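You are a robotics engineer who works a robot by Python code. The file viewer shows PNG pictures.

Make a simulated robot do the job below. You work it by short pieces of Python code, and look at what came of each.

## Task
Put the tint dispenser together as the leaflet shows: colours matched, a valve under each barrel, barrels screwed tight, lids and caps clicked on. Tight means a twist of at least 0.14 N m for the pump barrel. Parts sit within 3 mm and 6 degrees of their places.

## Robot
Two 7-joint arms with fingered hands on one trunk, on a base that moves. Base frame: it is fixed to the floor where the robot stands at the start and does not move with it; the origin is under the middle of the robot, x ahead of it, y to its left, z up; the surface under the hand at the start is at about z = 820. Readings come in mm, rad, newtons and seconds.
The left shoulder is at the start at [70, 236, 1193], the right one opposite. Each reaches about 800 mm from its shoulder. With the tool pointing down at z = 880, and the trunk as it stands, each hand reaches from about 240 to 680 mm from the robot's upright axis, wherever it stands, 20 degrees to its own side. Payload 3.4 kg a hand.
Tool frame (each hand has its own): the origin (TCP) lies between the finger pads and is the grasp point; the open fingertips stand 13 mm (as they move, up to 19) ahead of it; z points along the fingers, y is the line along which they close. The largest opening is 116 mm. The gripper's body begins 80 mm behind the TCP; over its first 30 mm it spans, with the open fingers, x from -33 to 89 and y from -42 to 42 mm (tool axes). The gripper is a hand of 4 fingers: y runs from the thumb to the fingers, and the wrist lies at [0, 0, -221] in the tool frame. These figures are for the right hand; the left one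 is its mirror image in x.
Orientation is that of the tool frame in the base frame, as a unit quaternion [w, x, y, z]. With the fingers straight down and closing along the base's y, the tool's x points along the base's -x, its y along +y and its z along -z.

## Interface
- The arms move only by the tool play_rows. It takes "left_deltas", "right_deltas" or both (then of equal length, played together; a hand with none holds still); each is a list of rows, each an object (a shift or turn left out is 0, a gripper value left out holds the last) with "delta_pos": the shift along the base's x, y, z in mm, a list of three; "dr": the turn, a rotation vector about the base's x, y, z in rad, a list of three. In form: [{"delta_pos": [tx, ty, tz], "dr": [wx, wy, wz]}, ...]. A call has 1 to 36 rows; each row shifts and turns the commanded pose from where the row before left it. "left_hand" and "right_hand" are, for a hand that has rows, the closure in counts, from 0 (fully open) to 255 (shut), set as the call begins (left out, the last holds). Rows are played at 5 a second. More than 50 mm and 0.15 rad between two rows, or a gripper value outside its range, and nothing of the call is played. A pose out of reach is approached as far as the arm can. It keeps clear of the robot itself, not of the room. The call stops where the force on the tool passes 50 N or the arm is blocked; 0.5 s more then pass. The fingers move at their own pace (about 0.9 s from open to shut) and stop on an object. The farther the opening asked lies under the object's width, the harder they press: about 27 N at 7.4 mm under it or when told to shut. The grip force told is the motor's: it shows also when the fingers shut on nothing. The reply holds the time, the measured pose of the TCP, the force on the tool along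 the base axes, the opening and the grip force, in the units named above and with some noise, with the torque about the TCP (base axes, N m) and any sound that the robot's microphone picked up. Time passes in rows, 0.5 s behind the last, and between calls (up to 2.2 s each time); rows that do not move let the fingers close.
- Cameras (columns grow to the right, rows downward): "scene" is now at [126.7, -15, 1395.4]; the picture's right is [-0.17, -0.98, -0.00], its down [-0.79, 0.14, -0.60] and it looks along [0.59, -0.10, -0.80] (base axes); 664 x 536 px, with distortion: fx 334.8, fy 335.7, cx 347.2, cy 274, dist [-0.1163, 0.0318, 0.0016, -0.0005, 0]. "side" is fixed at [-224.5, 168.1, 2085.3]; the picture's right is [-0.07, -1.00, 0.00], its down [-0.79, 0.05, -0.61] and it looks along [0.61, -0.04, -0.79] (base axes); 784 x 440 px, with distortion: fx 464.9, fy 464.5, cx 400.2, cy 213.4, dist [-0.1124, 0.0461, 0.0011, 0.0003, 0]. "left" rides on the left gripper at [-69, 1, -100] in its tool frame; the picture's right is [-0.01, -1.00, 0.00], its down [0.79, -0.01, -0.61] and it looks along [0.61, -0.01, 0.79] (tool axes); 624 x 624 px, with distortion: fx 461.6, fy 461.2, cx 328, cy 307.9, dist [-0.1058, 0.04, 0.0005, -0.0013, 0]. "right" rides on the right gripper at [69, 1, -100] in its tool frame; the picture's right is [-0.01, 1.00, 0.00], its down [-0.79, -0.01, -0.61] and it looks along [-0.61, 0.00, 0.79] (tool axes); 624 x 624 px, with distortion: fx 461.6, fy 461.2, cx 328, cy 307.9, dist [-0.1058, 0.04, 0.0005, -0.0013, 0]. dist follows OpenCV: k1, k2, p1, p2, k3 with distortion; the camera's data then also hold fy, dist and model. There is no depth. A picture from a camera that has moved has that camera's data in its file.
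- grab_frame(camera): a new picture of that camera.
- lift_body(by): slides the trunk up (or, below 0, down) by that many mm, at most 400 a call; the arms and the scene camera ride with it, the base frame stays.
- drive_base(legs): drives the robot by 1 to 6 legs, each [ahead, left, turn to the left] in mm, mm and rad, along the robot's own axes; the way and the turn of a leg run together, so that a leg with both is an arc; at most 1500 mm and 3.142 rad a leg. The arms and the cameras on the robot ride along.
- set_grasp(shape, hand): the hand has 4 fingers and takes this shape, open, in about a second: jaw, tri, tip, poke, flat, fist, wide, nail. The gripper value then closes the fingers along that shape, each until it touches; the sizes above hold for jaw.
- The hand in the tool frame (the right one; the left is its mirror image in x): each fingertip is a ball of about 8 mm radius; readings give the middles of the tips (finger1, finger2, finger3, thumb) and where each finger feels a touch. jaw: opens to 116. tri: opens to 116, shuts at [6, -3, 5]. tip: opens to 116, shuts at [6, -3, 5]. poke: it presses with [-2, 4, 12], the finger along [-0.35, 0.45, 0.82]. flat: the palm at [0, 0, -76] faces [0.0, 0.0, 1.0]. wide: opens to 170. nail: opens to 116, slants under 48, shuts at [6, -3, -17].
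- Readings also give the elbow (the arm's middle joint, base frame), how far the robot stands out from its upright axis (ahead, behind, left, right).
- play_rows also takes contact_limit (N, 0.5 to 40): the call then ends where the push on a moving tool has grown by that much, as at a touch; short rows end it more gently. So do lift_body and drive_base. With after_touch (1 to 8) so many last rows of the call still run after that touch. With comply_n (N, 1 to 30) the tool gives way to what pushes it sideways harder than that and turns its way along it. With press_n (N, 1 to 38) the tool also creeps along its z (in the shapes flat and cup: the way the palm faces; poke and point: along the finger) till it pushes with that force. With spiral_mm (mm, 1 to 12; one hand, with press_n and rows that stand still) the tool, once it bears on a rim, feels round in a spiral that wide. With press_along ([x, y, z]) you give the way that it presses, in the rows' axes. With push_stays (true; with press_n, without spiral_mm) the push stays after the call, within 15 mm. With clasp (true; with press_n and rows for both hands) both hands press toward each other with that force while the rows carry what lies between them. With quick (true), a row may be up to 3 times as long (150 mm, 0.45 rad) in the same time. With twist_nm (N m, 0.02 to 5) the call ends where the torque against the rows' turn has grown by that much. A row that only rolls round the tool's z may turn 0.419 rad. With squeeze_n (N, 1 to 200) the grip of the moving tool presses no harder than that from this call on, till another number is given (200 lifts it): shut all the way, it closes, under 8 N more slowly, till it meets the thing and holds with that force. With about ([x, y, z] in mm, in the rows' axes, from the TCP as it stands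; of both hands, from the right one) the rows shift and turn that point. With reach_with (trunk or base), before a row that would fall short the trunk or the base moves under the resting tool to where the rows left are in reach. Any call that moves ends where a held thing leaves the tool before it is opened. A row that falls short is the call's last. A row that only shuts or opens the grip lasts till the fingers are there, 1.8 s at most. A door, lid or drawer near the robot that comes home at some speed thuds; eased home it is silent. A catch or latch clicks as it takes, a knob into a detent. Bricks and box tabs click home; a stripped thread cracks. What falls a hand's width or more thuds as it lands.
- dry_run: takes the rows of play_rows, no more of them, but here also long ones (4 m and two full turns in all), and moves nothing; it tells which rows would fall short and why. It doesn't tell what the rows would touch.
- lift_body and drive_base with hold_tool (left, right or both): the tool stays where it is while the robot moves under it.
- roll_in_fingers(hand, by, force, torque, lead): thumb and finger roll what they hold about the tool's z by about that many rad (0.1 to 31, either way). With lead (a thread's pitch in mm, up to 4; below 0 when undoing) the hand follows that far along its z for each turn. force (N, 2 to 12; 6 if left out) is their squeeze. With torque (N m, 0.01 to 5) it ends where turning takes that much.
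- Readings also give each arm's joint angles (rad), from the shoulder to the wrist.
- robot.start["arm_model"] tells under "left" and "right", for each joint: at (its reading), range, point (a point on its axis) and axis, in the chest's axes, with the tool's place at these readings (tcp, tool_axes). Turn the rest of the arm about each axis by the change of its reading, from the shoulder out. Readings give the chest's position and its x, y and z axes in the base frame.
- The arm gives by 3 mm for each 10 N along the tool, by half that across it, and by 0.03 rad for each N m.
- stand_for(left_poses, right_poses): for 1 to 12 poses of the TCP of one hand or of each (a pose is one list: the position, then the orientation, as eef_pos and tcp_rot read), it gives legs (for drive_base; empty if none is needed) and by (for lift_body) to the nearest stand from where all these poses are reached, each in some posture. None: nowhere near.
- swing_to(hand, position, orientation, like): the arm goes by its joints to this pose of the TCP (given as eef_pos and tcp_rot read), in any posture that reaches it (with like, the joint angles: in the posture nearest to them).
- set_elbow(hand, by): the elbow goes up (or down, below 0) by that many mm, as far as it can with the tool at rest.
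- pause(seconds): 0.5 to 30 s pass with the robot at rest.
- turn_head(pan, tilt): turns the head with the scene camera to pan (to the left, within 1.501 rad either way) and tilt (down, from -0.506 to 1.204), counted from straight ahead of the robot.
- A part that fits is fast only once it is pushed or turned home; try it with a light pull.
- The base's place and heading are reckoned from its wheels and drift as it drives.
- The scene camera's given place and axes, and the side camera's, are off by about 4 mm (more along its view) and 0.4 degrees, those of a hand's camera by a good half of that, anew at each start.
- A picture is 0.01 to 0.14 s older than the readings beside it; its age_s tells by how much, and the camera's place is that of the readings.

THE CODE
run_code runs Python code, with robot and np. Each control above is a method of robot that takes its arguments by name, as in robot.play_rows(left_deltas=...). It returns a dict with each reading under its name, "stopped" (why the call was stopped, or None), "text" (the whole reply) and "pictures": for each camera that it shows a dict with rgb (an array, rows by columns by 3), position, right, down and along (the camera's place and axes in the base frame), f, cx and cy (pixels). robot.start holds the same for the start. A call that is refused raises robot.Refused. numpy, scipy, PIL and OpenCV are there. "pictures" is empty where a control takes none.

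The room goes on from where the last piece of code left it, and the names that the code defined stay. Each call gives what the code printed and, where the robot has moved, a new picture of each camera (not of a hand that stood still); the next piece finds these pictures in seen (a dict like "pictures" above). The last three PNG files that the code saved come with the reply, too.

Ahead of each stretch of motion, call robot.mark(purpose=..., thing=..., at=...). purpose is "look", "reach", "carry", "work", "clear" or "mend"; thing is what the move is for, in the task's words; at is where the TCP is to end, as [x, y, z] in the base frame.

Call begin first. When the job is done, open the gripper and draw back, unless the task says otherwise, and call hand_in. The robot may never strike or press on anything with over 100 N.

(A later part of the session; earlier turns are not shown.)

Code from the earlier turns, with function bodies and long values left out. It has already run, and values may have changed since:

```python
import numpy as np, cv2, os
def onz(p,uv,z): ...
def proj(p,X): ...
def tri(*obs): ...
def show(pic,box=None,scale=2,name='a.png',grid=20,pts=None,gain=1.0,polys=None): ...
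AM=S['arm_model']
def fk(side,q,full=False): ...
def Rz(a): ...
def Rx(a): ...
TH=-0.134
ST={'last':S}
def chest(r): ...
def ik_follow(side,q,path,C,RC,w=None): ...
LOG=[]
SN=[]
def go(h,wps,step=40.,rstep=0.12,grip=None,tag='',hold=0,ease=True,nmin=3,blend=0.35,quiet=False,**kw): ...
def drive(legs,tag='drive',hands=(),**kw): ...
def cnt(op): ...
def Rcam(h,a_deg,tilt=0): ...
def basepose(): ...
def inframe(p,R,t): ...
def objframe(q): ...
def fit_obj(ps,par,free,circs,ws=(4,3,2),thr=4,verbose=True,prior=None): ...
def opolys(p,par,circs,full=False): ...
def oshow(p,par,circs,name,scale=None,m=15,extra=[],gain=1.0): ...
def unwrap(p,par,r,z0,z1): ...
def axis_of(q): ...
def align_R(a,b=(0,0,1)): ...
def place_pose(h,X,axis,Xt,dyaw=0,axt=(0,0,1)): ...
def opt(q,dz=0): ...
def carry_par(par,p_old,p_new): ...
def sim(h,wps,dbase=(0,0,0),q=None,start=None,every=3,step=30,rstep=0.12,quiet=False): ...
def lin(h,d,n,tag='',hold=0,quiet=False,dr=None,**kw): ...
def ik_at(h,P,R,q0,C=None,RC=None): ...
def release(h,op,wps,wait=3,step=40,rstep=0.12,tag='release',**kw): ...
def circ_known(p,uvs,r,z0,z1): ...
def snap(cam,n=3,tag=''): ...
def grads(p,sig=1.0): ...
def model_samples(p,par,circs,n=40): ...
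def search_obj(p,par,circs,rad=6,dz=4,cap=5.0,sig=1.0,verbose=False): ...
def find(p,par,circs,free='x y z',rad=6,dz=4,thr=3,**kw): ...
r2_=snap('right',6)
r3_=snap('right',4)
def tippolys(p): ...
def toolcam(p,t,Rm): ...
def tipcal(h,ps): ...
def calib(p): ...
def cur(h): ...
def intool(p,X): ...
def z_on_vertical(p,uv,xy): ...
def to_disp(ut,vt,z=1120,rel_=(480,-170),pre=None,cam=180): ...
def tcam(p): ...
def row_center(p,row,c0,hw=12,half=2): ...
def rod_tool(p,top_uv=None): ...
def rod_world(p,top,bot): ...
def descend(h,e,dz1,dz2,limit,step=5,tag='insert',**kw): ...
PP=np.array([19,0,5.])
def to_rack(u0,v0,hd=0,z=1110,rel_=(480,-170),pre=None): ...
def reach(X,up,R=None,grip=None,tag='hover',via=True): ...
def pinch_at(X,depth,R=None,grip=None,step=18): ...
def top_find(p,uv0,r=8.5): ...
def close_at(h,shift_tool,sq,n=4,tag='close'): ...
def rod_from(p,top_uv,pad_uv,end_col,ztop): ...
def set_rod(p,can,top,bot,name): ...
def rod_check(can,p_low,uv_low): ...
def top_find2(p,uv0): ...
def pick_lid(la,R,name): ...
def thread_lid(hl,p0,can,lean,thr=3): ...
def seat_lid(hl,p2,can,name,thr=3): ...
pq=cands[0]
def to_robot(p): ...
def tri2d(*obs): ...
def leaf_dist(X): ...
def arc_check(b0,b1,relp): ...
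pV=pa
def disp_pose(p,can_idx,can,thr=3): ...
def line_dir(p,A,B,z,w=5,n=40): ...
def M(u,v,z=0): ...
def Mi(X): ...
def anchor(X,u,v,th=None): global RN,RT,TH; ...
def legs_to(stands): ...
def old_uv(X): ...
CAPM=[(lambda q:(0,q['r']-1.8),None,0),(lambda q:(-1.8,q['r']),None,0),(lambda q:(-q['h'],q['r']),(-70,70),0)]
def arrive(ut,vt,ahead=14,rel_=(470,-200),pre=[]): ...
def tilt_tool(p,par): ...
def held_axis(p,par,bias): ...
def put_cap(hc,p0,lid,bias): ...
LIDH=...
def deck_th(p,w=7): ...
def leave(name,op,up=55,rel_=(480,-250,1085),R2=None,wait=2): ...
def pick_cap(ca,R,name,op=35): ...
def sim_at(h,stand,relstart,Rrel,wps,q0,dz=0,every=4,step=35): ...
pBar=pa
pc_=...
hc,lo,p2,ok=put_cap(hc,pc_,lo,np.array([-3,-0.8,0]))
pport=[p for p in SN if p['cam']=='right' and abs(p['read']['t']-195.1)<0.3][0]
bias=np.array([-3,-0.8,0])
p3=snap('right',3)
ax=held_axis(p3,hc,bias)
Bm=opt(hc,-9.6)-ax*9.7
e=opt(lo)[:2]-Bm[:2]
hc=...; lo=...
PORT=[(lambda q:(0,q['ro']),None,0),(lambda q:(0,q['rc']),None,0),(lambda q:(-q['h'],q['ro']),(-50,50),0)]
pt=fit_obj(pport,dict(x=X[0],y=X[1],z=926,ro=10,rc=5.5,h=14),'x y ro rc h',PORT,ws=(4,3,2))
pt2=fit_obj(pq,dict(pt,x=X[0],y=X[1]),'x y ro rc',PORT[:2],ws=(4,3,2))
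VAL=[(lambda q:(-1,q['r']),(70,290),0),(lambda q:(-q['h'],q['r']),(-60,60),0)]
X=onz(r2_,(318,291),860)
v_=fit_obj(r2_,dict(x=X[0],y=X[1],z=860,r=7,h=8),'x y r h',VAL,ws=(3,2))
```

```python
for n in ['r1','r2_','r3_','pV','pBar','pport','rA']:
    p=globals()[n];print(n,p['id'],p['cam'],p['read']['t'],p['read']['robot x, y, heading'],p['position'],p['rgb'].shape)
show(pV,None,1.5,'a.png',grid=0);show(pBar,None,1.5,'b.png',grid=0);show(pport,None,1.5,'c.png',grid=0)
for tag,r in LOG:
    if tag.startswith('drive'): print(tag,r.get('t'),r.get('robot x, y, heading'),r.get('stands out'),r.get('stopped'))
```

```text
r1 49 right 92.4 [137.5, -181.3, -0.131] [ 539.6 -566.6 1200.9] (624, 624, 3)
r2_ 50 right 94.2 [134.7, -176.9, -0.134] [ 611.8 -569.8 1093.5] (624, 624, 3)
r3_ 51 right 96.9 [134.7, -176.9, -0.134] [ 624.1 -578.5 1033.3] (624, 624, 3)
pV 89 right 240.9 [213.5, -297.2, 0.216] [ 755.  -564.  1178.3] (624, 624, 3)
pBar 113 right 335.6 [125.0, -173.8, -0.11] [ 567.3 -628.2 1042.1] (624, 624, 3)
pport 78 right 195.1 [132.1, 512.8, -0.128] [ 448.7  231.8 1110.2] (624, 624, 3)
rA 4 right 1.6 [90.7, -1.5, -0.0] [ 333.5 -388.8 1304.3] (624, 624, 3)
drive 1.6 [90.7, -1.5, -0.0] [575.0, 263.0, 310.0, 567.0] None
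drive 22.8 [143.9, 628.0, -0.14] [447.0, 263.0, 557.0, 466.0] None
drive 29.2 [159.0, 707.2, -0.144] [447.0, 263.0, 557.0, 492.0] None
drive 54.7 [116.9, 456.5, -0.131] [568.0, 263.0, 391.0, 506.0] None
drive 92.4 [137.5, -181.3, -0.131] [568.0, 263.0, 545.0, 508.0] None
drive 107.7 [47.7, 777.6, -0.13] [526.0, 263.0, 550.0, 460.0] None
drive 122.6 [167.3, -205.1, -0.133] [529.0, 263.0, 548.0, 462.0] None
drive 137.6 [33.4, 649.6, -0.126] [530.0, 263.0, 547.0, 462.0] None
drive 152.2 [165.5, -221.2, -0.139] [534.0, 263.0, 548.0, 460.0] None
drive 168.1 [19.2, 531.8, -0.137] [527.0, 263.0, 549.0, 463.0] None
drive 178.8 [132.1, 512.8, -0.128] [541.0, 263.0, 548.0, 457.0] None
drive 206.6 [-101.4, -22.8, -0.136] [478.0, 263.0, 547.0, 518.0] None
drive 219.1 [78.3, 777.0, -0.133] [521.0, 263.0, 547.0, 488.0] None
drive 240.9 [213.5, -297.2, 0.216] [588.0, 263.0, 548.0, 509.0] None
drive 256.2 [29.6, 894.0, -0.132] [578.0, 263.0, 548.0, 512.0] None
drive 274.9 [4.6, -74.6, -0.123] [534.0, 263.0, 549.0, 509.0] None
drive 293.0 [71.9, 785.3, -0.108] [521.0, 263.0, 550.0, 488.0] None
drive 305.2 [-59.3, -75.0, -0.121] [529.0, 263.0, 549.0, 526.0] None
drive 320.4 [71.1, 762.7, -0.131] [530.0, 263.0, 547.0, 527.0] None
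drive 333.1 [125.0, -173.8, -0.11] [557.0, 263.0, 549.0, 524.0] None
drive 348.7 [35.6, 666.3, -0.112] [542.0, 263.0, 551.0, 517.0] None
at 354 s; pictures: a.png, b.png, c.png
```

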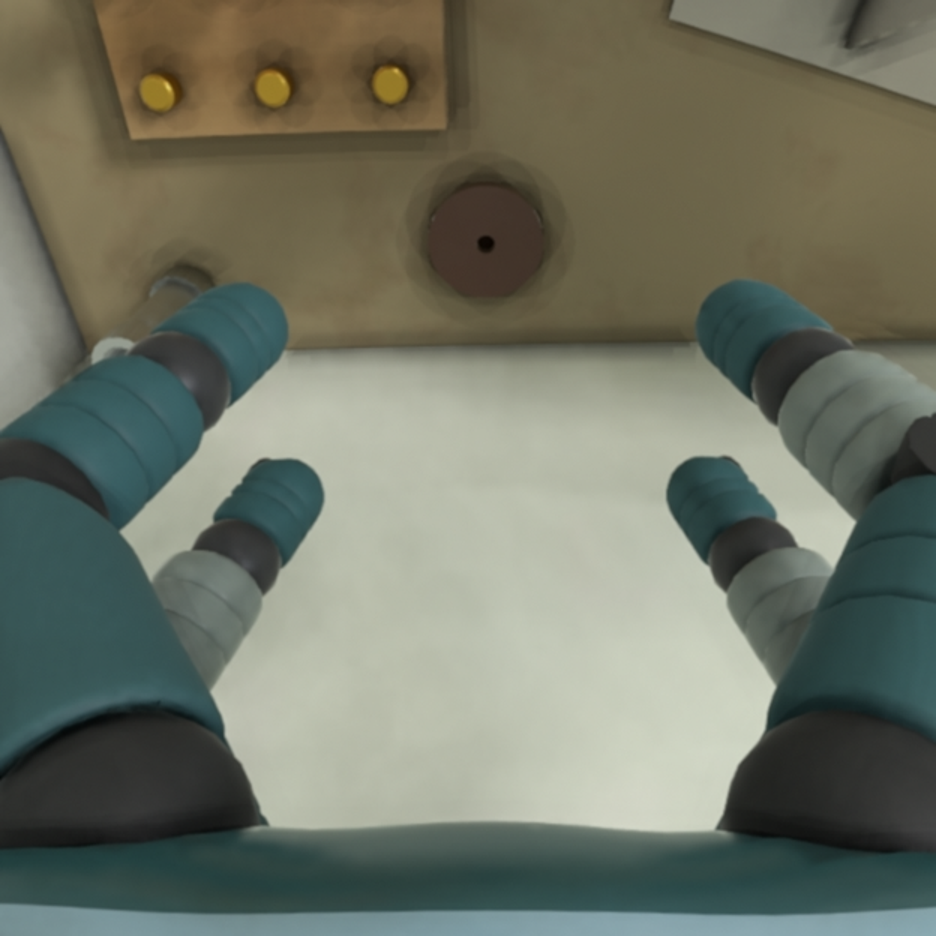

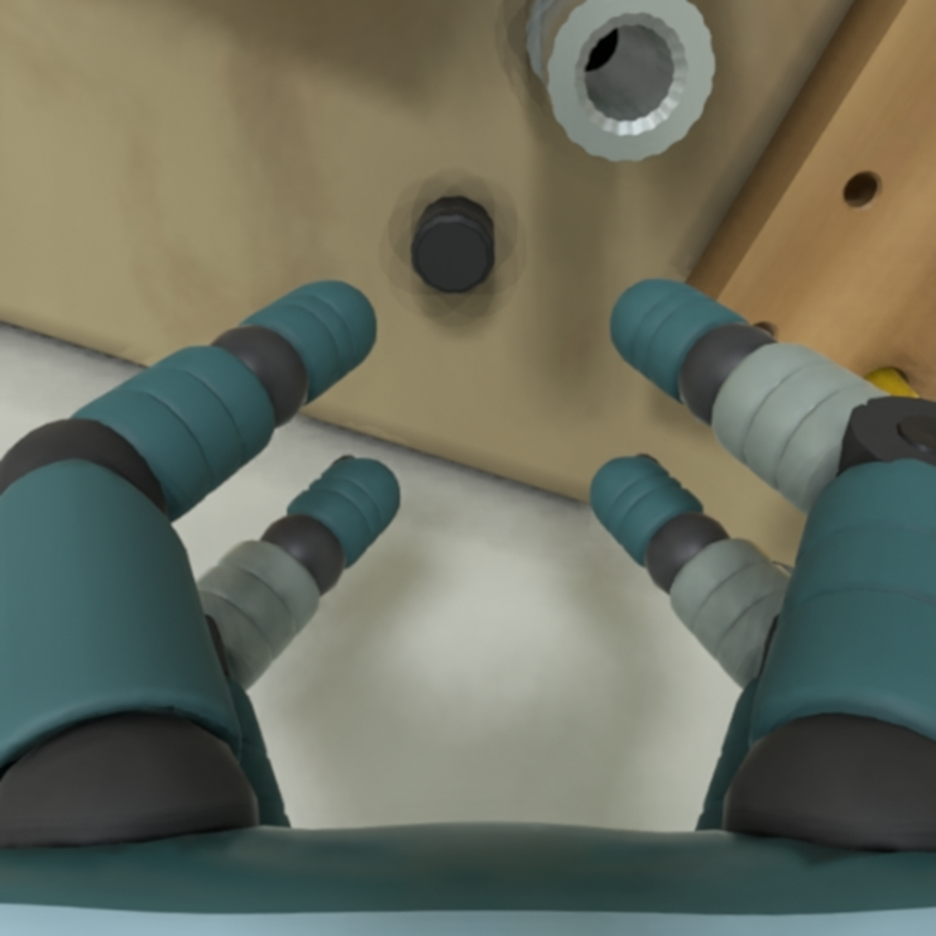

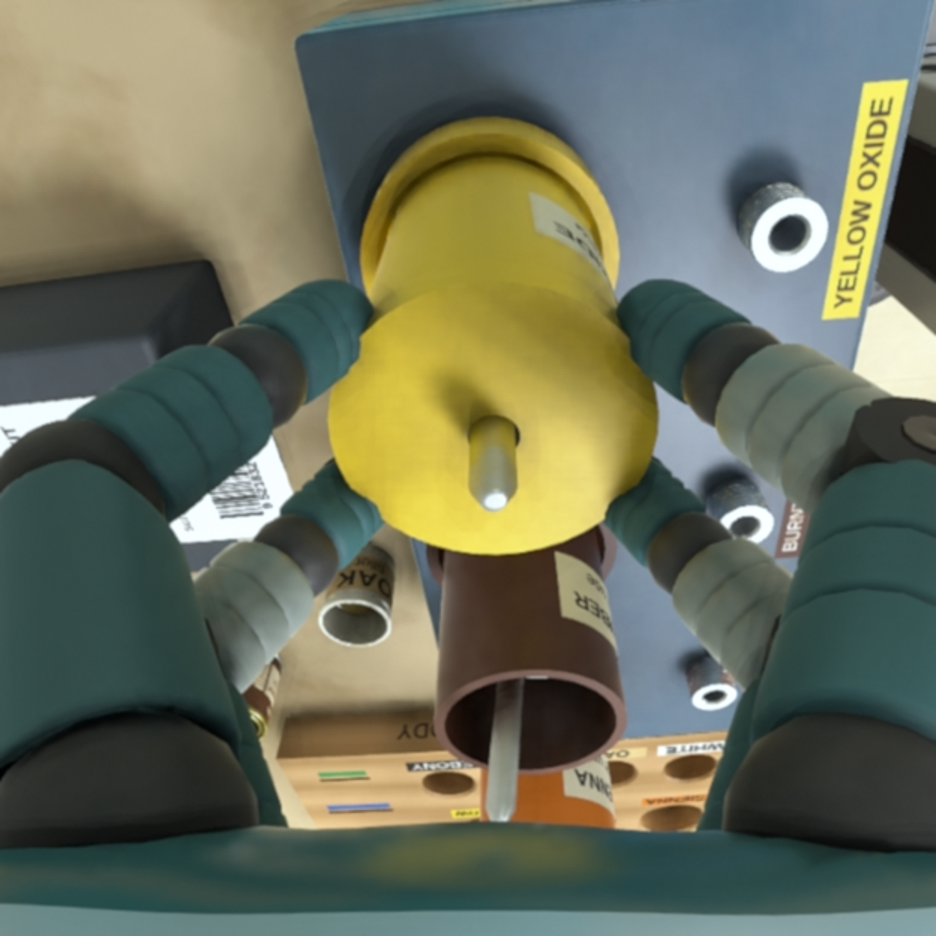

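```python
anchor(opt(lo),411,385)
p=leave('cap 3',39,rel_=(540,-400,1082))
th=deck_th(p)
s=snap('scene',3)
show(s,(200,100,560,400),3,'a.png',grid=0)
print(legs_to([(90,-130,0.03),(240,-235,0.35)]))
```

```text
anchor shift [ 0.4 -1.8  0. ] TH -0.1178
[release] t=357.6 stopped=None base=[35.7, 665.8, -0.112] chestz=1199.2
  right: pos=[527.6, 209.4, 1080.4] z=[-0.002, 0.006, -1.0] yawT=180.0 F=[0.0, 0.4, 0.1] T=[-0.03, 0.0, 0.0] open=39.4 grip=0.0 q=[1.628, 0.96, -1.314, 1.216, -1.641, 1.866, 1.831] elb=[231.0, 197.2, 1216.9]
   * right joints allow a turn about the tool's z of: [1.047, -4.712]
deck edge u 454.9 dth deg 0.37 n 41 span 120
[[np.float64(122.28116651136708), np.float64(-827.8012354093762), np.float64(0.02421057793137632)], [np.float64(128.01595398692848), np.float64(-132.00176600234002), np.float64(0.31999999999999995)]]
at 358 s; pictures: scene, right, side, a.png
```

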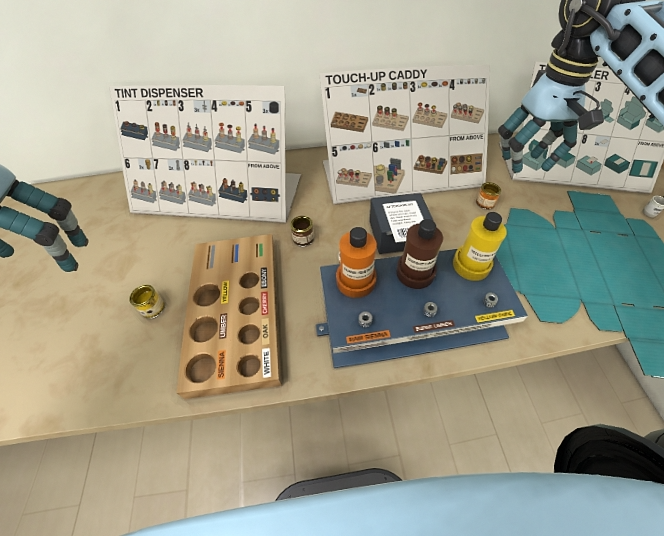

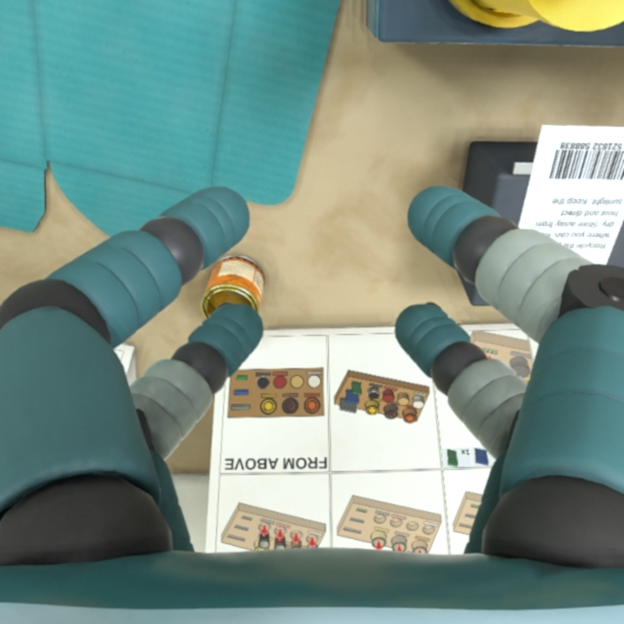

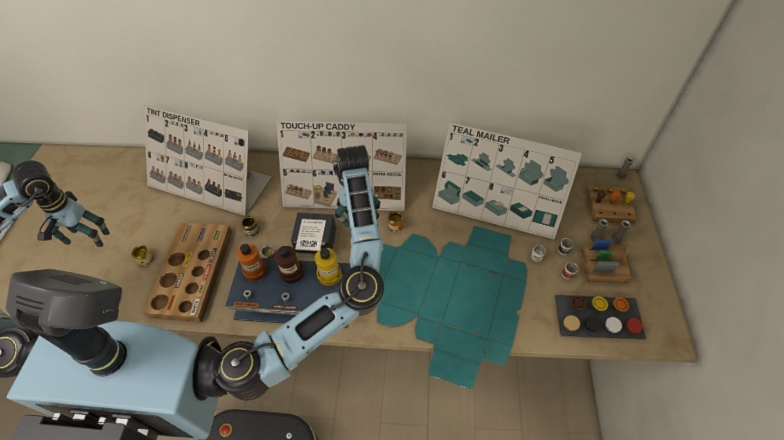

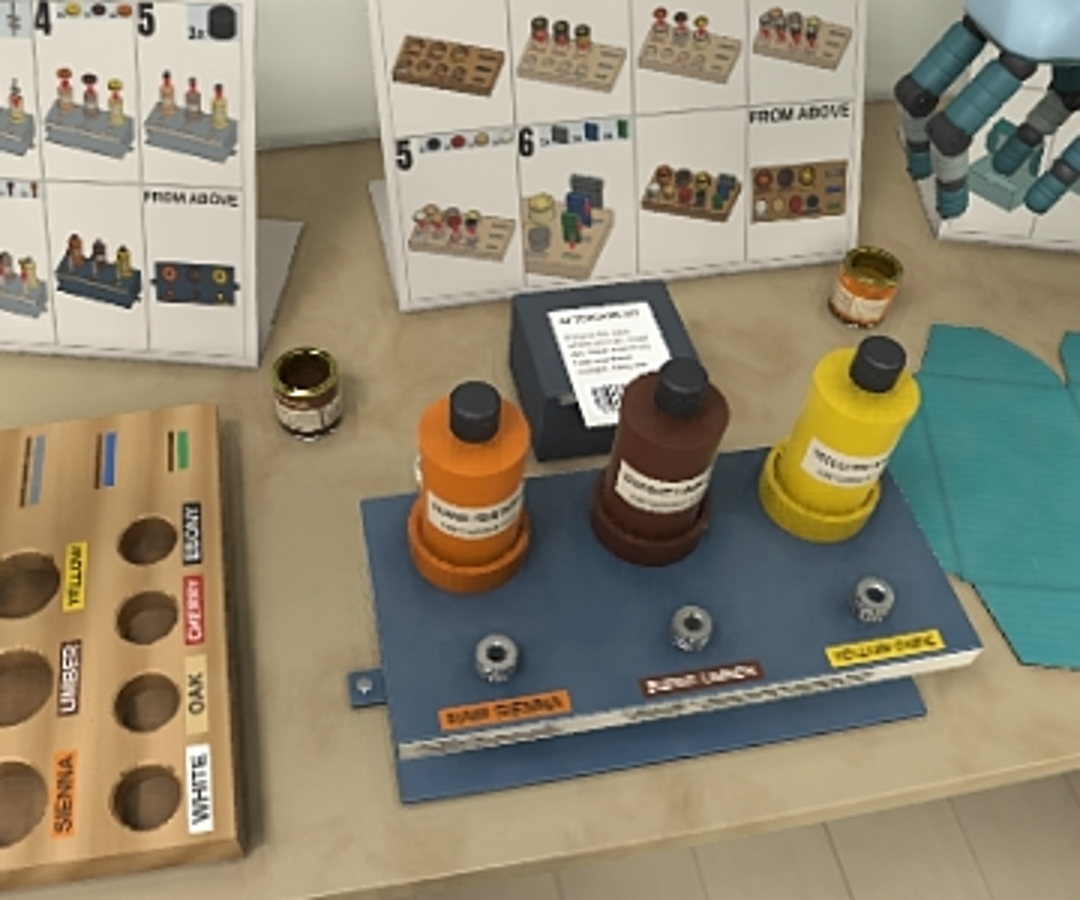

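```python
show(r3_,None,1.5,'a.png',grid=0);show(r2_,None,1.5,'b.png',grid=0);show(pV,(60,20,320,110),5,'c.png',grid=0)
```

```text
at 358 s; pictures: a.png, b.png, c.png
```

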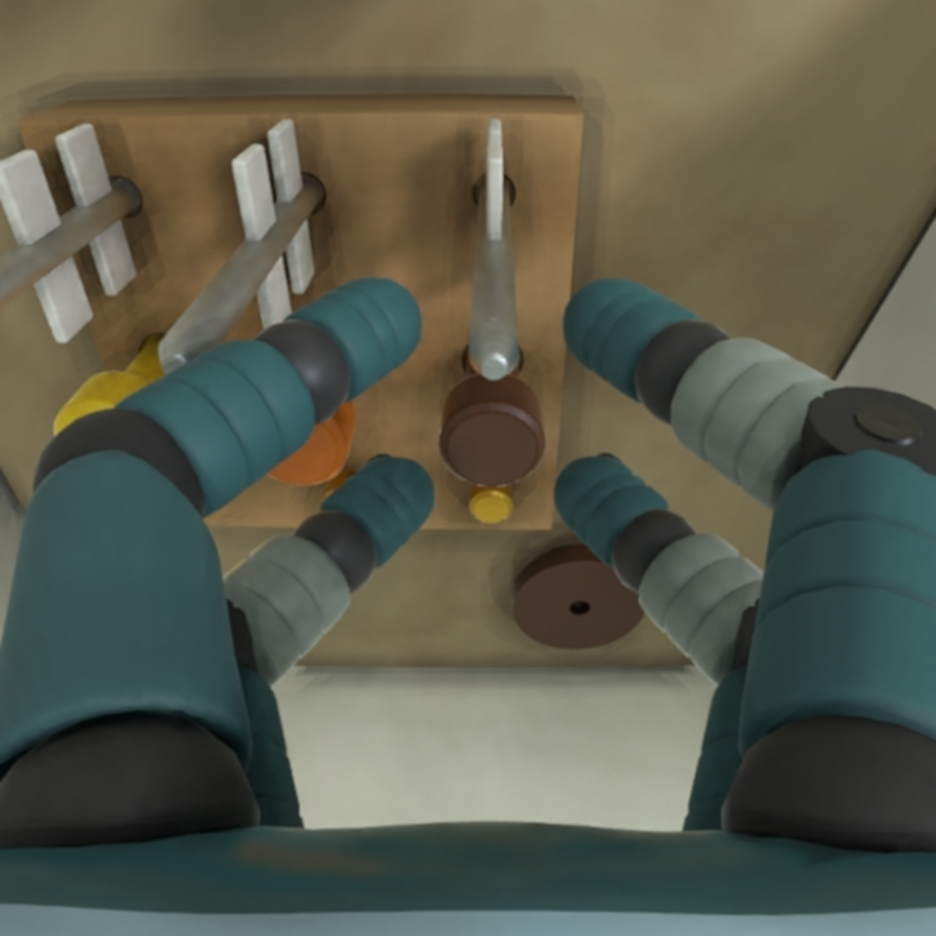

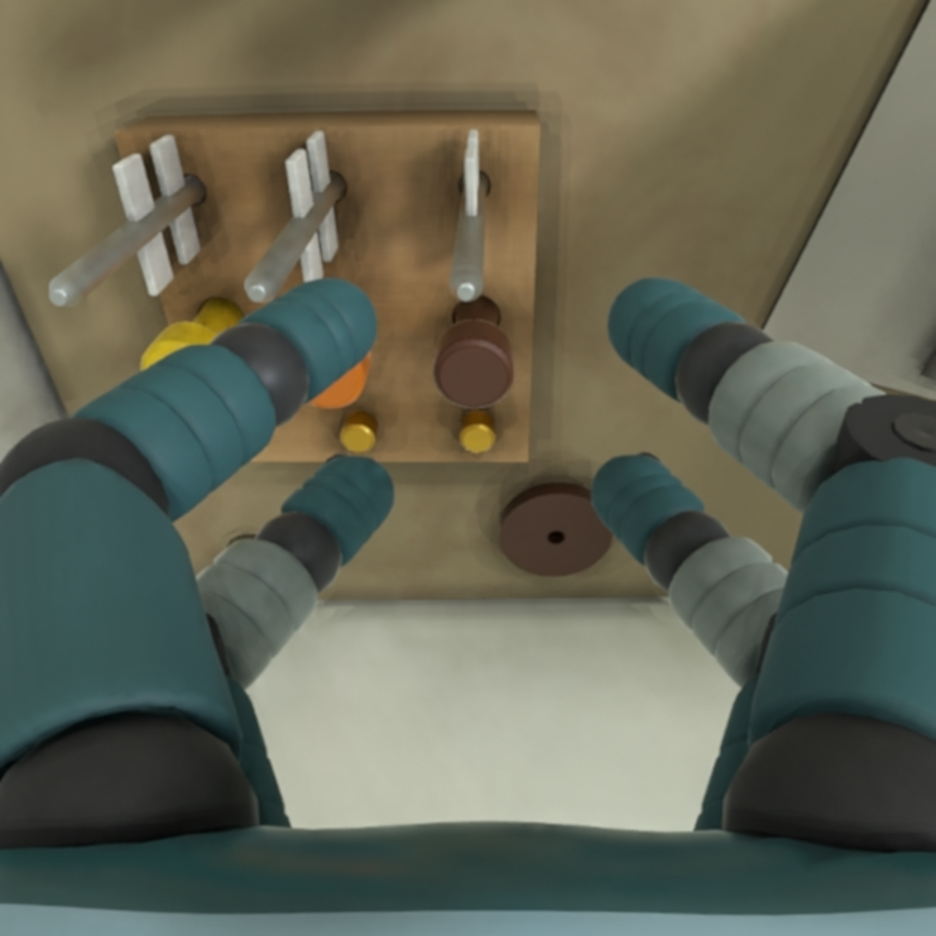

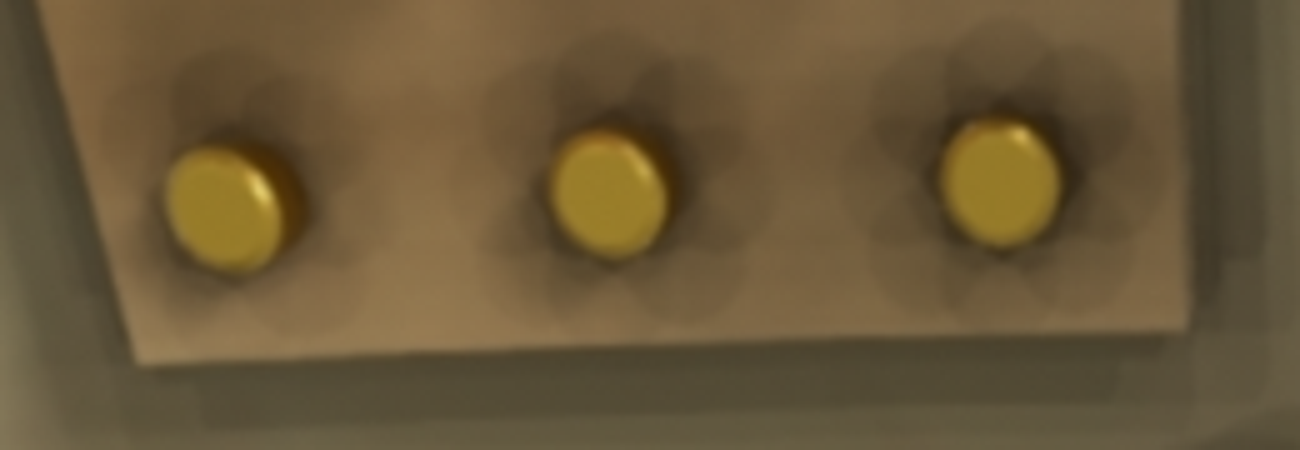

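```python
TH=(TH+th)/2;RT=Rz(TH);RN=Rcam('right',180);anchor(opt(lo),411,385)
robot.mark(purpose='reach',thing='valve 1',at=[float(x) for x in M(869,-491,865)])
drive(legs_to([(90,-130,0.03),(240,-235,0.35)]),hands=('right',))
p=snap('right',5);pv1=p
print(Mi(cur('right')[0]))
show(p,None,1.5,'a.png',grid=0,pts=proj(p,np.array([M(850,v,862) for v in(-491,-541,-591)]+[M(945,-601,905)])))
```

```text
anchor shift [ 1.2 -1.3  0. ] TH -0.1146
[drive] t=364.1 stopped=None base=[215.8, -299.8, 0.25] chestz=1199.0
  right: pos=[835.5, -553.3, 1080.6] z=[0.002, 0.004, -1.0] yawT=-159.5 F=[0.0, -0.5, -1.2] T=[0.01, 0.03, 0.01] open=39.4 grip=0.0 q=[1.627, 0.963, -1.312, 1.222, -1.642, 1.862, 1.833] elb=[564.8, -670.4, 1215.6]
[ 887.7 -423.9 1081.6]
at 364 s; pictures: scene, right, left, side, a.png
```

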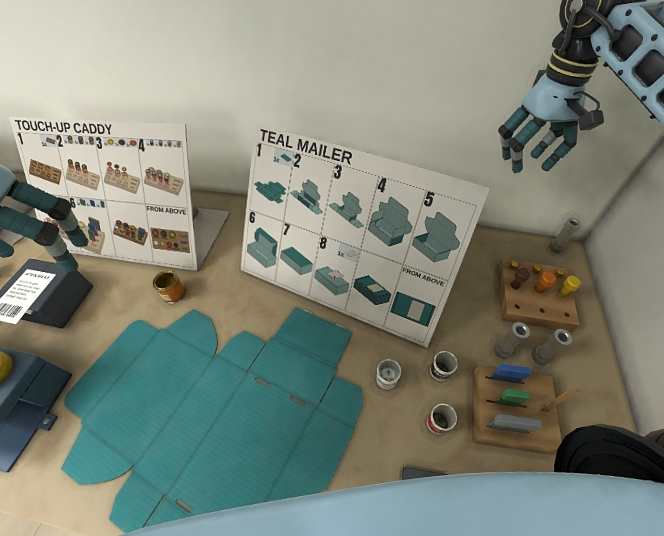

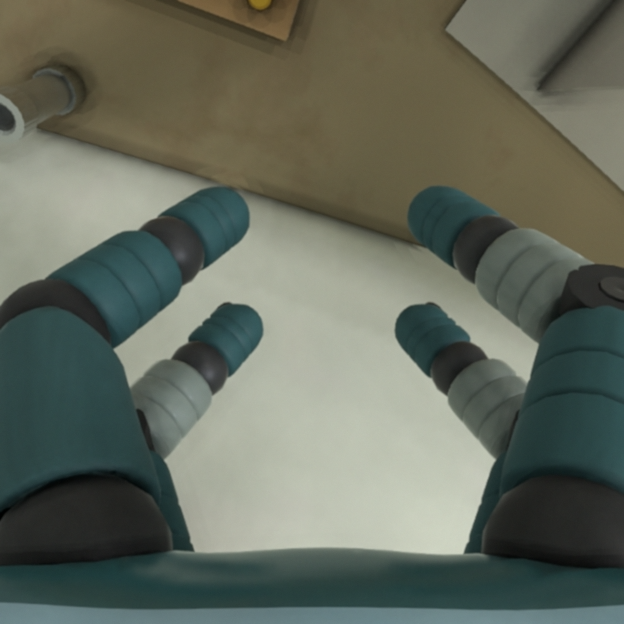

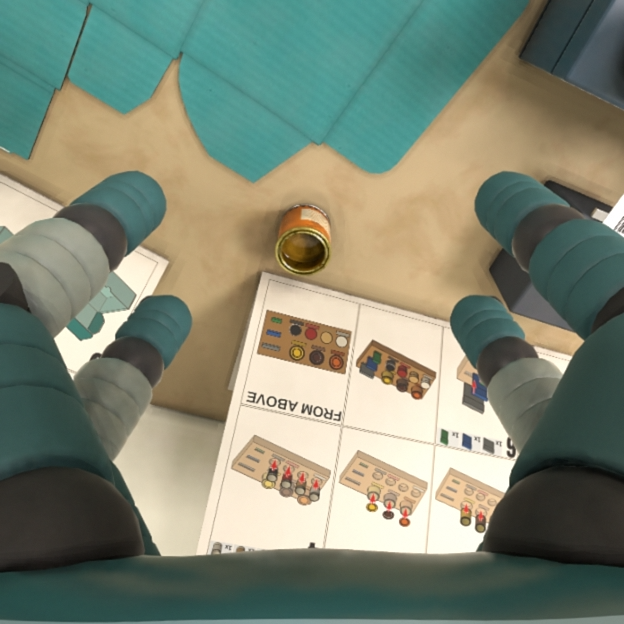

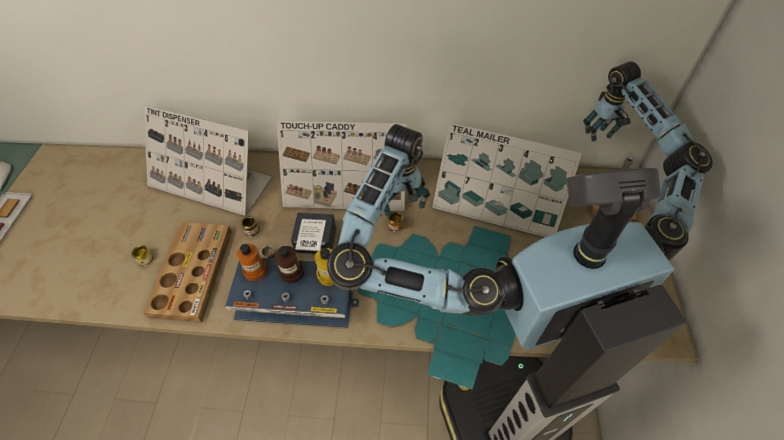

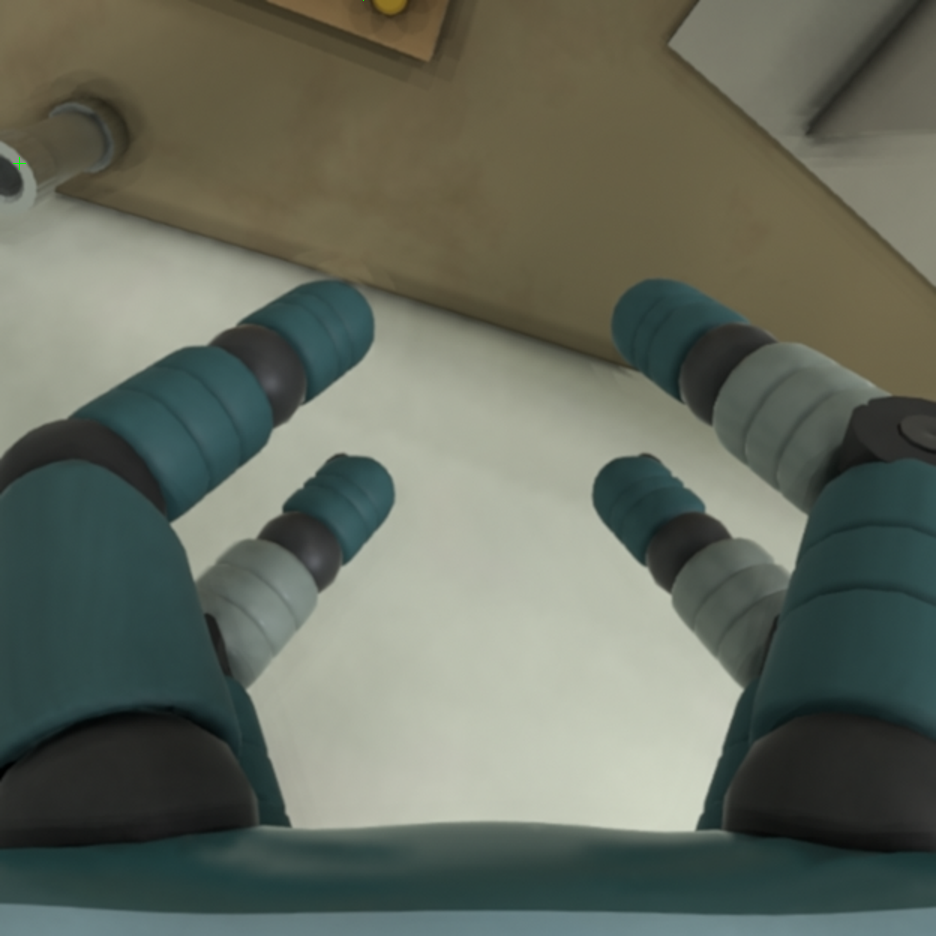

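```python
print(Mi(onz(p,[[286,40.5]],851)[0]),Mi(onz(p,[[260,-1]],862)[0]),Mi(onz(p,[[40,127]],821)[0]),Mi(onz(p,[[420,245]],821)[0]))
print(Mi(onz(p,[[58,88]],830)[0]))
Xv=onz(p,[[260,-1]],862)[0]
Ph=Xv-RN@PP+[0,0,48]
o=sim('right',[(Ph+[0,0,70],RN),(Ph,RN),(Ph-[0,0,50],RN)],quiet=True)
for qq,pts,e in o[::2]: print(np.round(qq,2),Mi(pts[3]),round(e,1))
print(Mi(Ph), leaf_dist)
```

```text
[706.8 928.8 810.1] [688.9 906.3 789.8] [ 798.6 1044.5  914.6] [ 828.9 1082.7  949. ]
[ 766.9 1004.6  878.5]
[ 1.6  0.9 -1.3  1.2 -1.6  1.9  1.8] [ 633.4 -563.1 1216.8] 0.0
[ 1.6  0.9 -1.3  1.2 -1.6  1.8  2. ] [ 643.3 -542.  1215. ] 0.0
[ 1.6  0.7 -1.3  1.2 -1.6  1.8  2.1] [ 654.5 -509.5 1213.6] 0.0
[ 1.6  0.6 -1.3  1.1 -1.6  1.8  2.2] [ 662.4 -469.6 1213. ] 0.0
[ 1.6  0.4 -1.4  1.  -1.7  1.8  2.2] [ 663.9 -422.1 1213.7] 0.0
[ 1.6  0.2 -1.4  0.8 -1.7  1.7  2.3] [ 654.7 -365.3 1216.3] 0.0
[ 1.6 -0.2 -1.4  0.2 -1.7  1.7  2.1] [ 607.8 -271.5 1226.6] 0.0
[ 1.6 -0.3 -1.4  0.2 -1.7  1.6  2.2] [ 593.8 -253.8 1221.9] 24.9
[ 1.6 -0.3 -1.4  0.2 -1.7  1.6  2.3] [ 586.8 -245.8 1217.1] 59.0
[ 1.6 -0.3 -1.4  0.2 -1.8  1.6  2.4] [ 586.4 -245.  1212.4] 109.9
[ 1.6 -0.3 -1.4  0.2 -1.8  1.5  2.5] [ 586.2 -244.6 1207.5] 165.7
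[ 1.6 -0.3 -1.4  0.2 -1.8  1.5  2.5] [ 586.1 -244.4 1202.4] 224.0
[ 1.6 -0.3 -1.4  0.2 -1.8  1.4  2.6] [ 586.  -244.2 1197.2] 283.8
[ 1.5 -0.3 -1.4  0.2 -1.9  1.4  2.7] [ 585.8 -244.2 1192.1] 344.8
[ 1.5 -0.3 -1.4  0.2 -1.9  1.4  2.8] [ 585.6 -244.2 1187.1] 406.8
[ 1.5 -0.3 -1.5  0.2 -1.9  1.4  2.9] [ 585.3 -244.2 1182.4] 469.5
[ 1.5 -0.3 -1.5  0.2 -1.9  1.4  3. ] [ 584.9 -244.3 1178. ] 532.8
[ 1.5 -0.3 -1.5  0.2 -1.9  1.4  3. ] [ 584.5 -244.4 1174. ] 596.7
[ 1.4 -0.3 -1.5  0.2 -2.   1.4  3. ] [ 584.1 -244.5 1170.6] 661.8
[ 1.4 -0.3 -1.5  0.2 -2.   1.4  3. ] [ 583.8 -244.6 1167.9] 727.0
[ 1.4 -0.3 -1.5  0.2 -2.   1.4  3. ] [ 583.5 -244.6 1165.7] 792.1
[ 1.4 -0.3 -1.5  0.2 -2.   1.4  3. ] [ 583.3 -244.7 1164. ] 856.8
[ 1.4 -0.3 -1.5  0.2 -2.1  1.4  3. ] [ 583.1 -244.8 1162.6] 921.4
[ 1.4 -0.3 -1.5  0.2 -2.1  1.4  3. ] [ 582.8 -244.9 1160.5] 978.1
[ 1.4 -0.3 -1.6  0.2 -2.1  1.4  3. ] [ 581.1 -245.6 1150.3] 990.6
[ 1.3 -0.3 -1.6  0.2 -2.1  1.4  3. ] [ 578.1 -246.8 1135.8] 999.9
[707.9 906.3 842.8] <function leaf_dist at 0x7f1bb6a91620>
at 364 s; pictures: none, as the robot has not moved
```

```python
o1=lambda p,uv,z:np.array(onz(p,np.array([uv],float),z)).reshape(-1,3)[0]
print(Mi(o1(p,[286,40.5],851)),Mi(o1(p,[260,-1],862)),Mi(o1(p,[40,127],821)),Mi(o1(p,[420,245],821)),Mi(o1(p,[58,88],830)))
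Xv=o1(p,[260,-1],862)
Ph=Xv-RN@PP+[0,0,48]
o=sim('right',[(Ph+[0,0,70],RN),(Ph,RN),(Ph-[0,0,50],RN)],quiet=True)
for qq,pts,e in o[::2]: print(np.round(qq,2).tolist(),Mi(pts[3]),round(e,1))
print(Mi(Ph))
```

```text
[ 866.5 -459.4  851. ] [ 848.5 -480.3  862. ] [ 990.9 -626.4  821. ] [ 987.8 -298.1  821. ] [ 952.6 -609.1  830. ]
[1.61, 0.98, -1.32, 1.23, -1.64, 1.84, 1.85] [ 628.6 -572.2 1213.8] 0.0
[1.52, 1.09, -1.33, 1.32, -1.64, 1.75, 1.99] [ 613.5 -596.6 1199.2] 0.0
[1.42, 1.18, -1.36, 1.39, -1.64, 1.63, 2.12] [ 597.4 -616.5 1186. ] 0.0
[1.32, 1.17, -1.4, 1.37, -1.65, 1.49, 2.13] [ 596.  -616.4 1171.5] 0.0
[1.24, 1.14, -1.43, 1.32, -1.66, 1.38, 2.12] [ 598.8 -610.4 1157.6] 0.0
[ 867.5 -480.3  915. ]
at 364 s; pictures: none, as the robot has not moved
```

```python
anchor(Xv,850,-491)
print('range',np.round(AM['right']['range'],2).tolist())
C,RC=chest(ST['last'])
def swivel(h,q,P,R,dz_steps,C=C,RC=RC):
    q=np.array(q,float);out=[]
    for d in dz_steps:
        for k in range(8):
            Pl,Rl,pts,axs=fk(h,q,True)
            J=np.vstack([np.cross(axs,Pl-pts).T/300,axs.T]);n=np.linalg.svd(J)[2][-1]
            dzz=(fk(h,q+n*1e-3,True)[2][3]-pts[3])[2]
            q=q+n*np.sign(dzz)*d/8
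            q=ik_follow(h,q,[(P,R)],C,RC)[0][0]
        o=ik_follow(h,q,[(P,R)],C,RC)[0];out.append(o)
    return out
qh=sim('right',[(Ph+[0,0,70],RN),(Ph,RN),(Ph-[0,0,50],RN)],quiet=True)[-1][0]
for sgn in(1,-1):
    for qq,pts,e in swivel('right',qh,Ph-[0,0,50],RN,[0.25*sgn]*6): print(np.round(qq,2).tolist(),Mi(pts[3]),round(e,1))
print('shoulder',Mi(pts[1]),'base',Mi(np.r_[basepose()[:2],0]))
s=snap('scene',4);show(s,(480,100,664,460),4,'a.png',grid=20)
```

```text
anchor shift [-1.5 10.7  0. ] TH -0.1146
range [[-1.15, 2.97], [-0.4, 2.57], [-2.57, 2.57], [0.03, 2.51], [-2.86, 2.86], [-2.01, 2.01], [-3.0, 3.0]]
[1.35, 1.13, -1.63, 1.31, -1.59, 1.3, 2.12] [ 604.3 -618.3 1167.8] 0.0
[1.49, 1.12, -1.82, 1.31, -1.52, 1.25, 2.12] [ 607.7 -616.1 1181. ] 0.0
[1.62, 1.1, -2.01, 1.31, -1.44, 1.19, 2.11] [ 611.2 -612.4 1194.6] 0.0
[1.74, 1.07, -2.2, 1.31, -1.35, 1.14, 2.1] [ 615.1 -606.9 1208.8] 0.0
[1.85, 1.02, -2.38, 1.31, -1.25, 1.07, 2.08] [ 619.3 -599.1 1223.7] 0.0
[1.94, 0.96, -2.55, 1.31, -1.13, 1.0, 2.05] [ 623.9 -588.5 1239.1] 0.0
[1.09, 1.12, -1.25, 1.31, -1.74, 1.41, 2.11] [ 597.9 -619.1 1140.9] 0.0
[0.96, 1.09, -1.06, 1.31, -1.82, 1.46, 2.09] [ 594.6 -617.5 1126.4] 0.0
[0.84, 1.05, -0.87, 1.31, -1.9, 1.52, 2.08] [ 591.2 -614.  1110.6] 0.0
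[0.74, 1.0, -0.69, 1.31, -2.0, 1.59, 2.05] [ 587.7 -608.  1093.4] 0.0
[0.65, 0.92, -0.51, 1.31, -2.12, 1.66, 2.01] [ 584.2 -598.9 1075.1] 0.0
[0.59, 0.84, -0.35, 1.31, -2.25, 1.73, 1.96] [ 581.  -586.  1056.6] 0.0
shoulder [ 391.2 -447.4 1199.5] base [ 244.8 -252.4    0. ]
at 364 s; pictures: a.png
```

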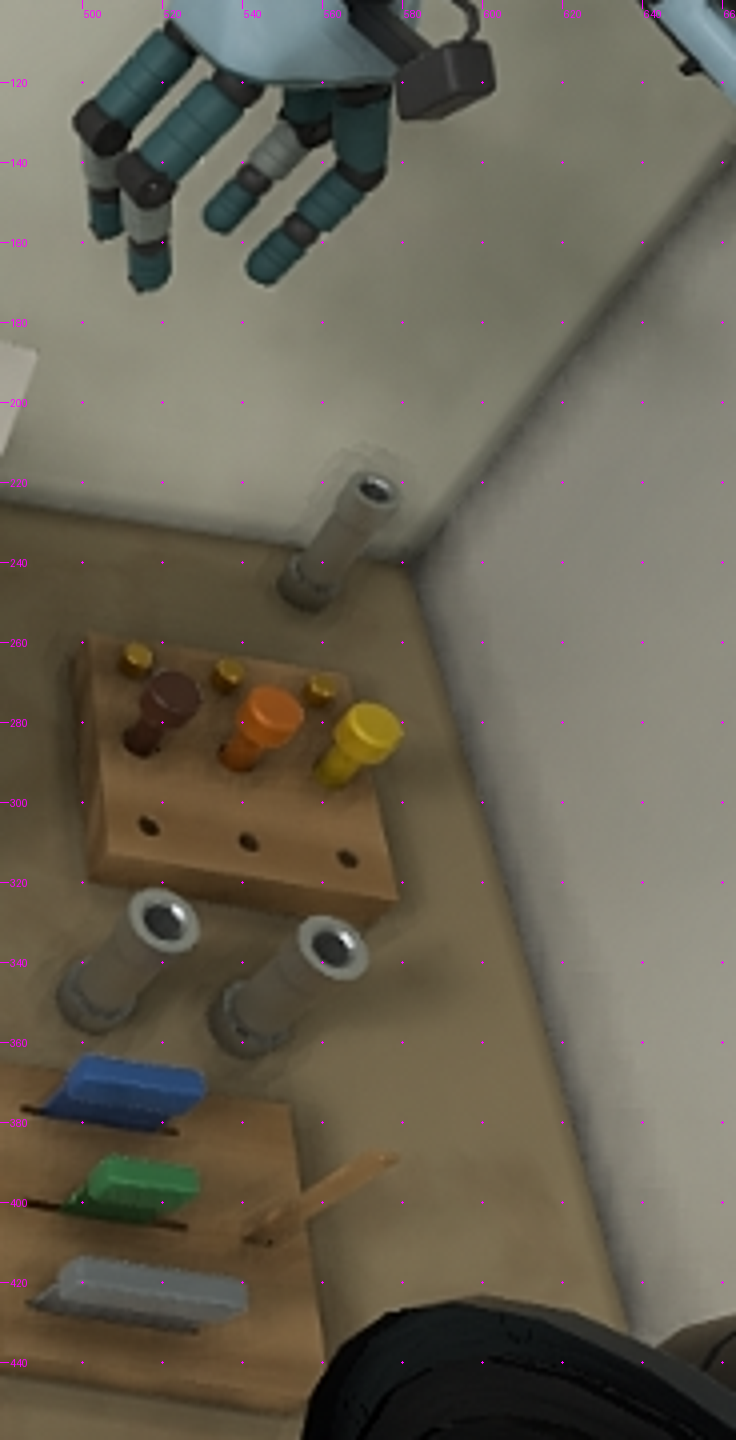

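```python
for uv in [(581.5,241),(598,295),(618,362),(636,428),(482,226),(547,236)]: print(uv,Mi(o1(s,uv,821)))
for uv in [(514,262.5),(537,267),(559.5,271)]: print('valve',Mi(o1(s,uv,862)))
print('b3',Mi(o1(s,(573.5,222),905)),Mi(o1(s,(556.5,246),826)))
for uv in [(662,138),(620,191),(590,231)]:
    for z in (830,850,950,1050,1100): print(uv,z,Mi(o1(s,uv,z)))
```

```text
(581.5, 241) [1002.2 -693.3  821. ]
(598, 295) [ 839.6 -692.6  821. ]
(618, 362) [ 682.9 -694.2  821. ]
(636, 428) [ 560.8 -693.6  821. ]
(482, 226) [1000.1 -440.7  821. ]
(547, 236) [1000.3 -604.5  821. ]
valve [ 858.2 -488.5  862. ]
valve [ 855.7 -538.   862. ]
valve [ 854.4 -587.   862. ]
b3 [ 967.4 -620.6  905. ] [ 965.3 -619.4  826. ]
(662, 138) 830 [ 1593.3 -1132.2   830. ]
(662, 138) 850 [ 1550.3 -1100.3   850. ]
(662, 138) 950 [1335.7 -940.9  950. ]
(662, 138) 1050 [1121.  -781.5 1050. ]
(662, 138) 1100 [1013.6 -701.8 1100. ]
(620, 191) 830 [1228.2 -859.9  830. ]
(620, 191) 850 [1198.  -837.6  850. ]
(620, 191) 950 [1047.2 -725.8  950. ]
(620, 191) 1050 [ 896.3 -614.  1050. ]
(620, 191) 1100 [ 820.9 -558.1 1100. ]
(590, 231) 830 [1034.  -718.4  830. ]
(590, 231) 850 [1010.6 -701.   850. ]
(590, 231) 950 [ 893.7 -614.   950. ]
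(590, 231) 1050 [ 776.9 -527.  1050. ]
(590, 231) 1100 [ 718.4 -483.5 1100. ]
at 364 s; pictures: none, as the robot has not moved
```

```python
ST['thing']='valve 1'
Ph=M(872,-491,905)
robot.mark(purpose='reach',thing='valve 1',at=[float(x) for x in Ph])
go('right',[(M(884,-470,975),Rcam('right',187)),(Ph,RN)],step=35,grip=cnt(28),tag='hover')
p=snap('right',6);pv2=p
print(Mi(np.array(ST['last']['right_elbow'])))
print(VAL)
show(p,(220,130,420,330),4,'a.png',grid=20,pts=proj(p,np.array([Xv])))
```

```text
[hover] t=366.4 stopped=None base=[215.8, -299.8, 0.25] chestz=1194.7
  right: pos=[813.9, -609.4, 903.4] z=[-0.002, 0.004, -1.0] yawT=180.1 F=[0.5, -0.4, 0.6] T=[-0.01, -0.01, 0.0] open=28.4 grip=0.1 q=[1.26, 1.159, -1.358, 1.354, -1.672, 1.471, 2.121] elb=[525.6, -712.0, 1159.1]
   * right joints allow a turn about the tool's z of: [0.873, -5.061]
[ 599.7 -626.5 1159.1]
[(<function <lambda> at 0x7f1bb6a91ee0>, (70, 290), 0), (<function <lambda> at 0x7f1bb6a914e0>, (-60, 60), 0)]
at 366 s; pictures: scene, right, side, a.png
```

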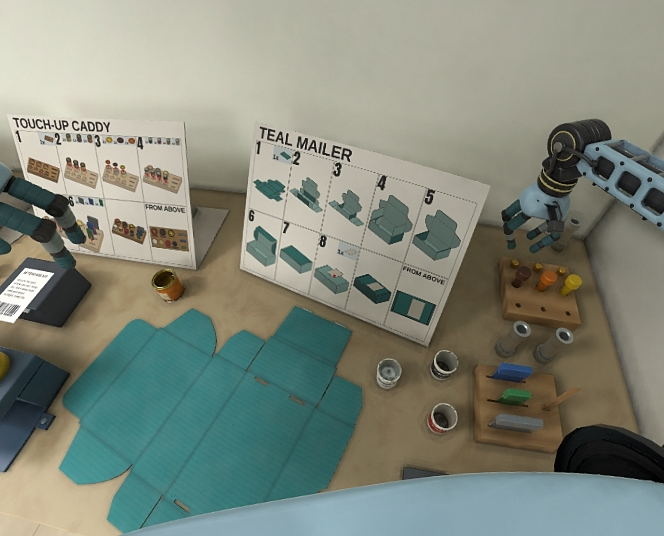

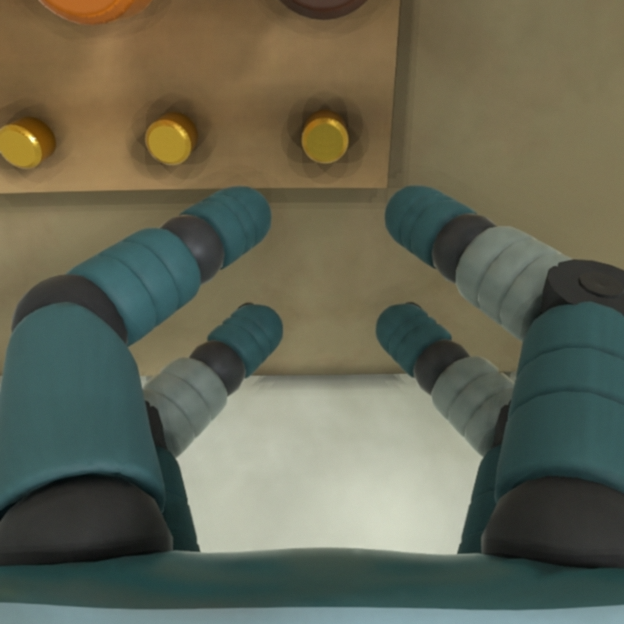

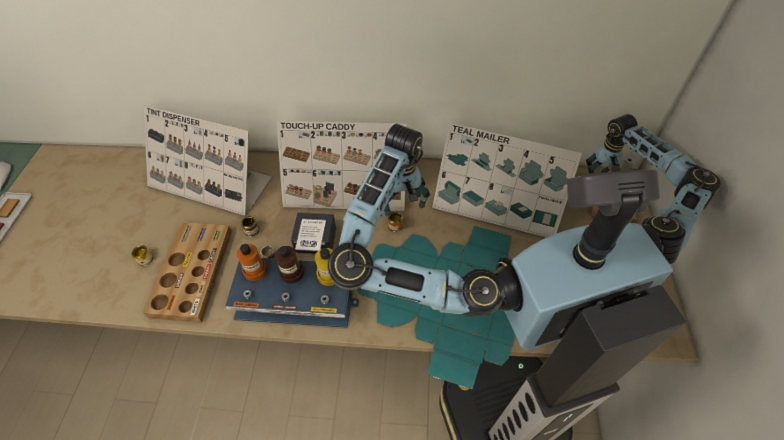

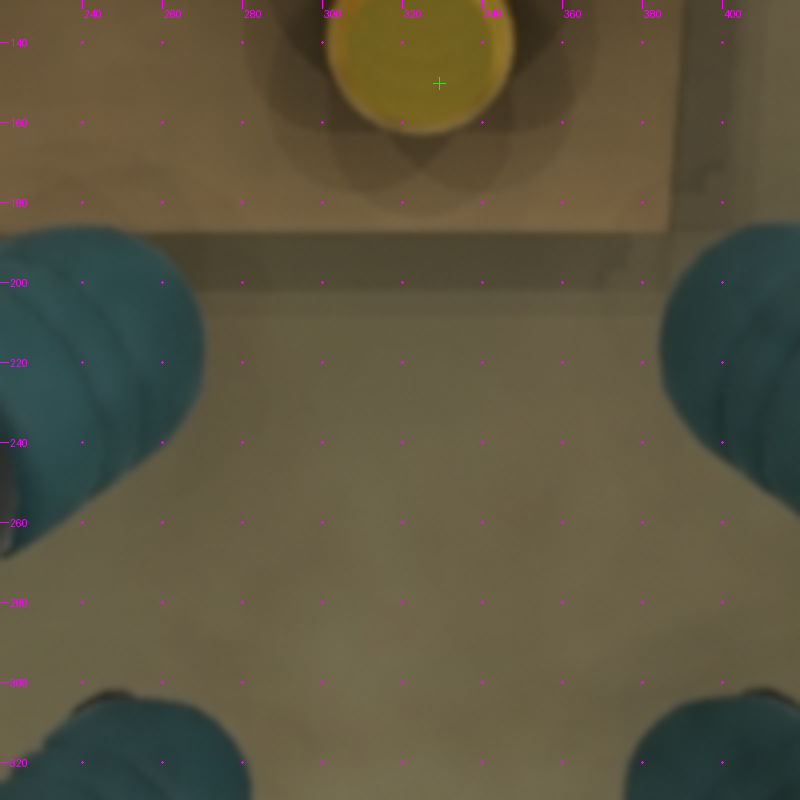

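```python
show(p,(0,100,380,200),4,'a.png',grid=20)
# model: bevelled top: flat top r-c at z, side from z-c to z-h
VALM=[(lambda q:(-q['c'],q['r']),(95,265),0),(lambda q:(-q['h'],q['r']),(-70,70),0)]
vs=[]
for uv in [(324,140),(169,142),(18,145)]:
    X=o1(p,uv,862);print(Mi(X))
    q=dict(x=X[0],y=X[1],z=862.,r=7.1,h=11.,c=0.8)
    q=fit_obj(p,q,'x y r h',VALM,ws=(4,3,2),thr=3);vs.append(q);print(Mi(opt(q)))
pl=sum([opolys(p,q,VALM) for q in vs],[])
show(p,(0,100,380,200),4,'b.png',grid=0,polys=pl)
print('rack corner',tri([(pv1,(286,40.5)),(pv2,(386.5,187.5))]) if False else '')
```

```text
[ 846.7 -492.6  862. ]
{'x': 786.78, 'y': -607.17, 'z': 862.0, 'r': 7.25, 'h': 11.04, 'c': 0.8} n 61 inl 59 med 0.07
[ 847.2 -492.5  862. ]
[ 846.5 -541.1  862. ]
{'x': 780.87, 'y': -656.03, 'z': 862.0, 'r': 7.25, 'h': 10.29, 'c': 0.8} n 86 inl 74 med 0.19
[ 846.9 -541.7  862. ]
[ 845.8 -590.5  862. ]
{'x': 775.15, 'y': -705.19, 'z': 862.0, 'r': 7.04, 'h': 11.24, 'c': 0.8} n 70 inl 68 med 0.1
[ 846.8 -591.2  862. ]
rack corner 
at 366 s; pictures: a.png, b.png
```

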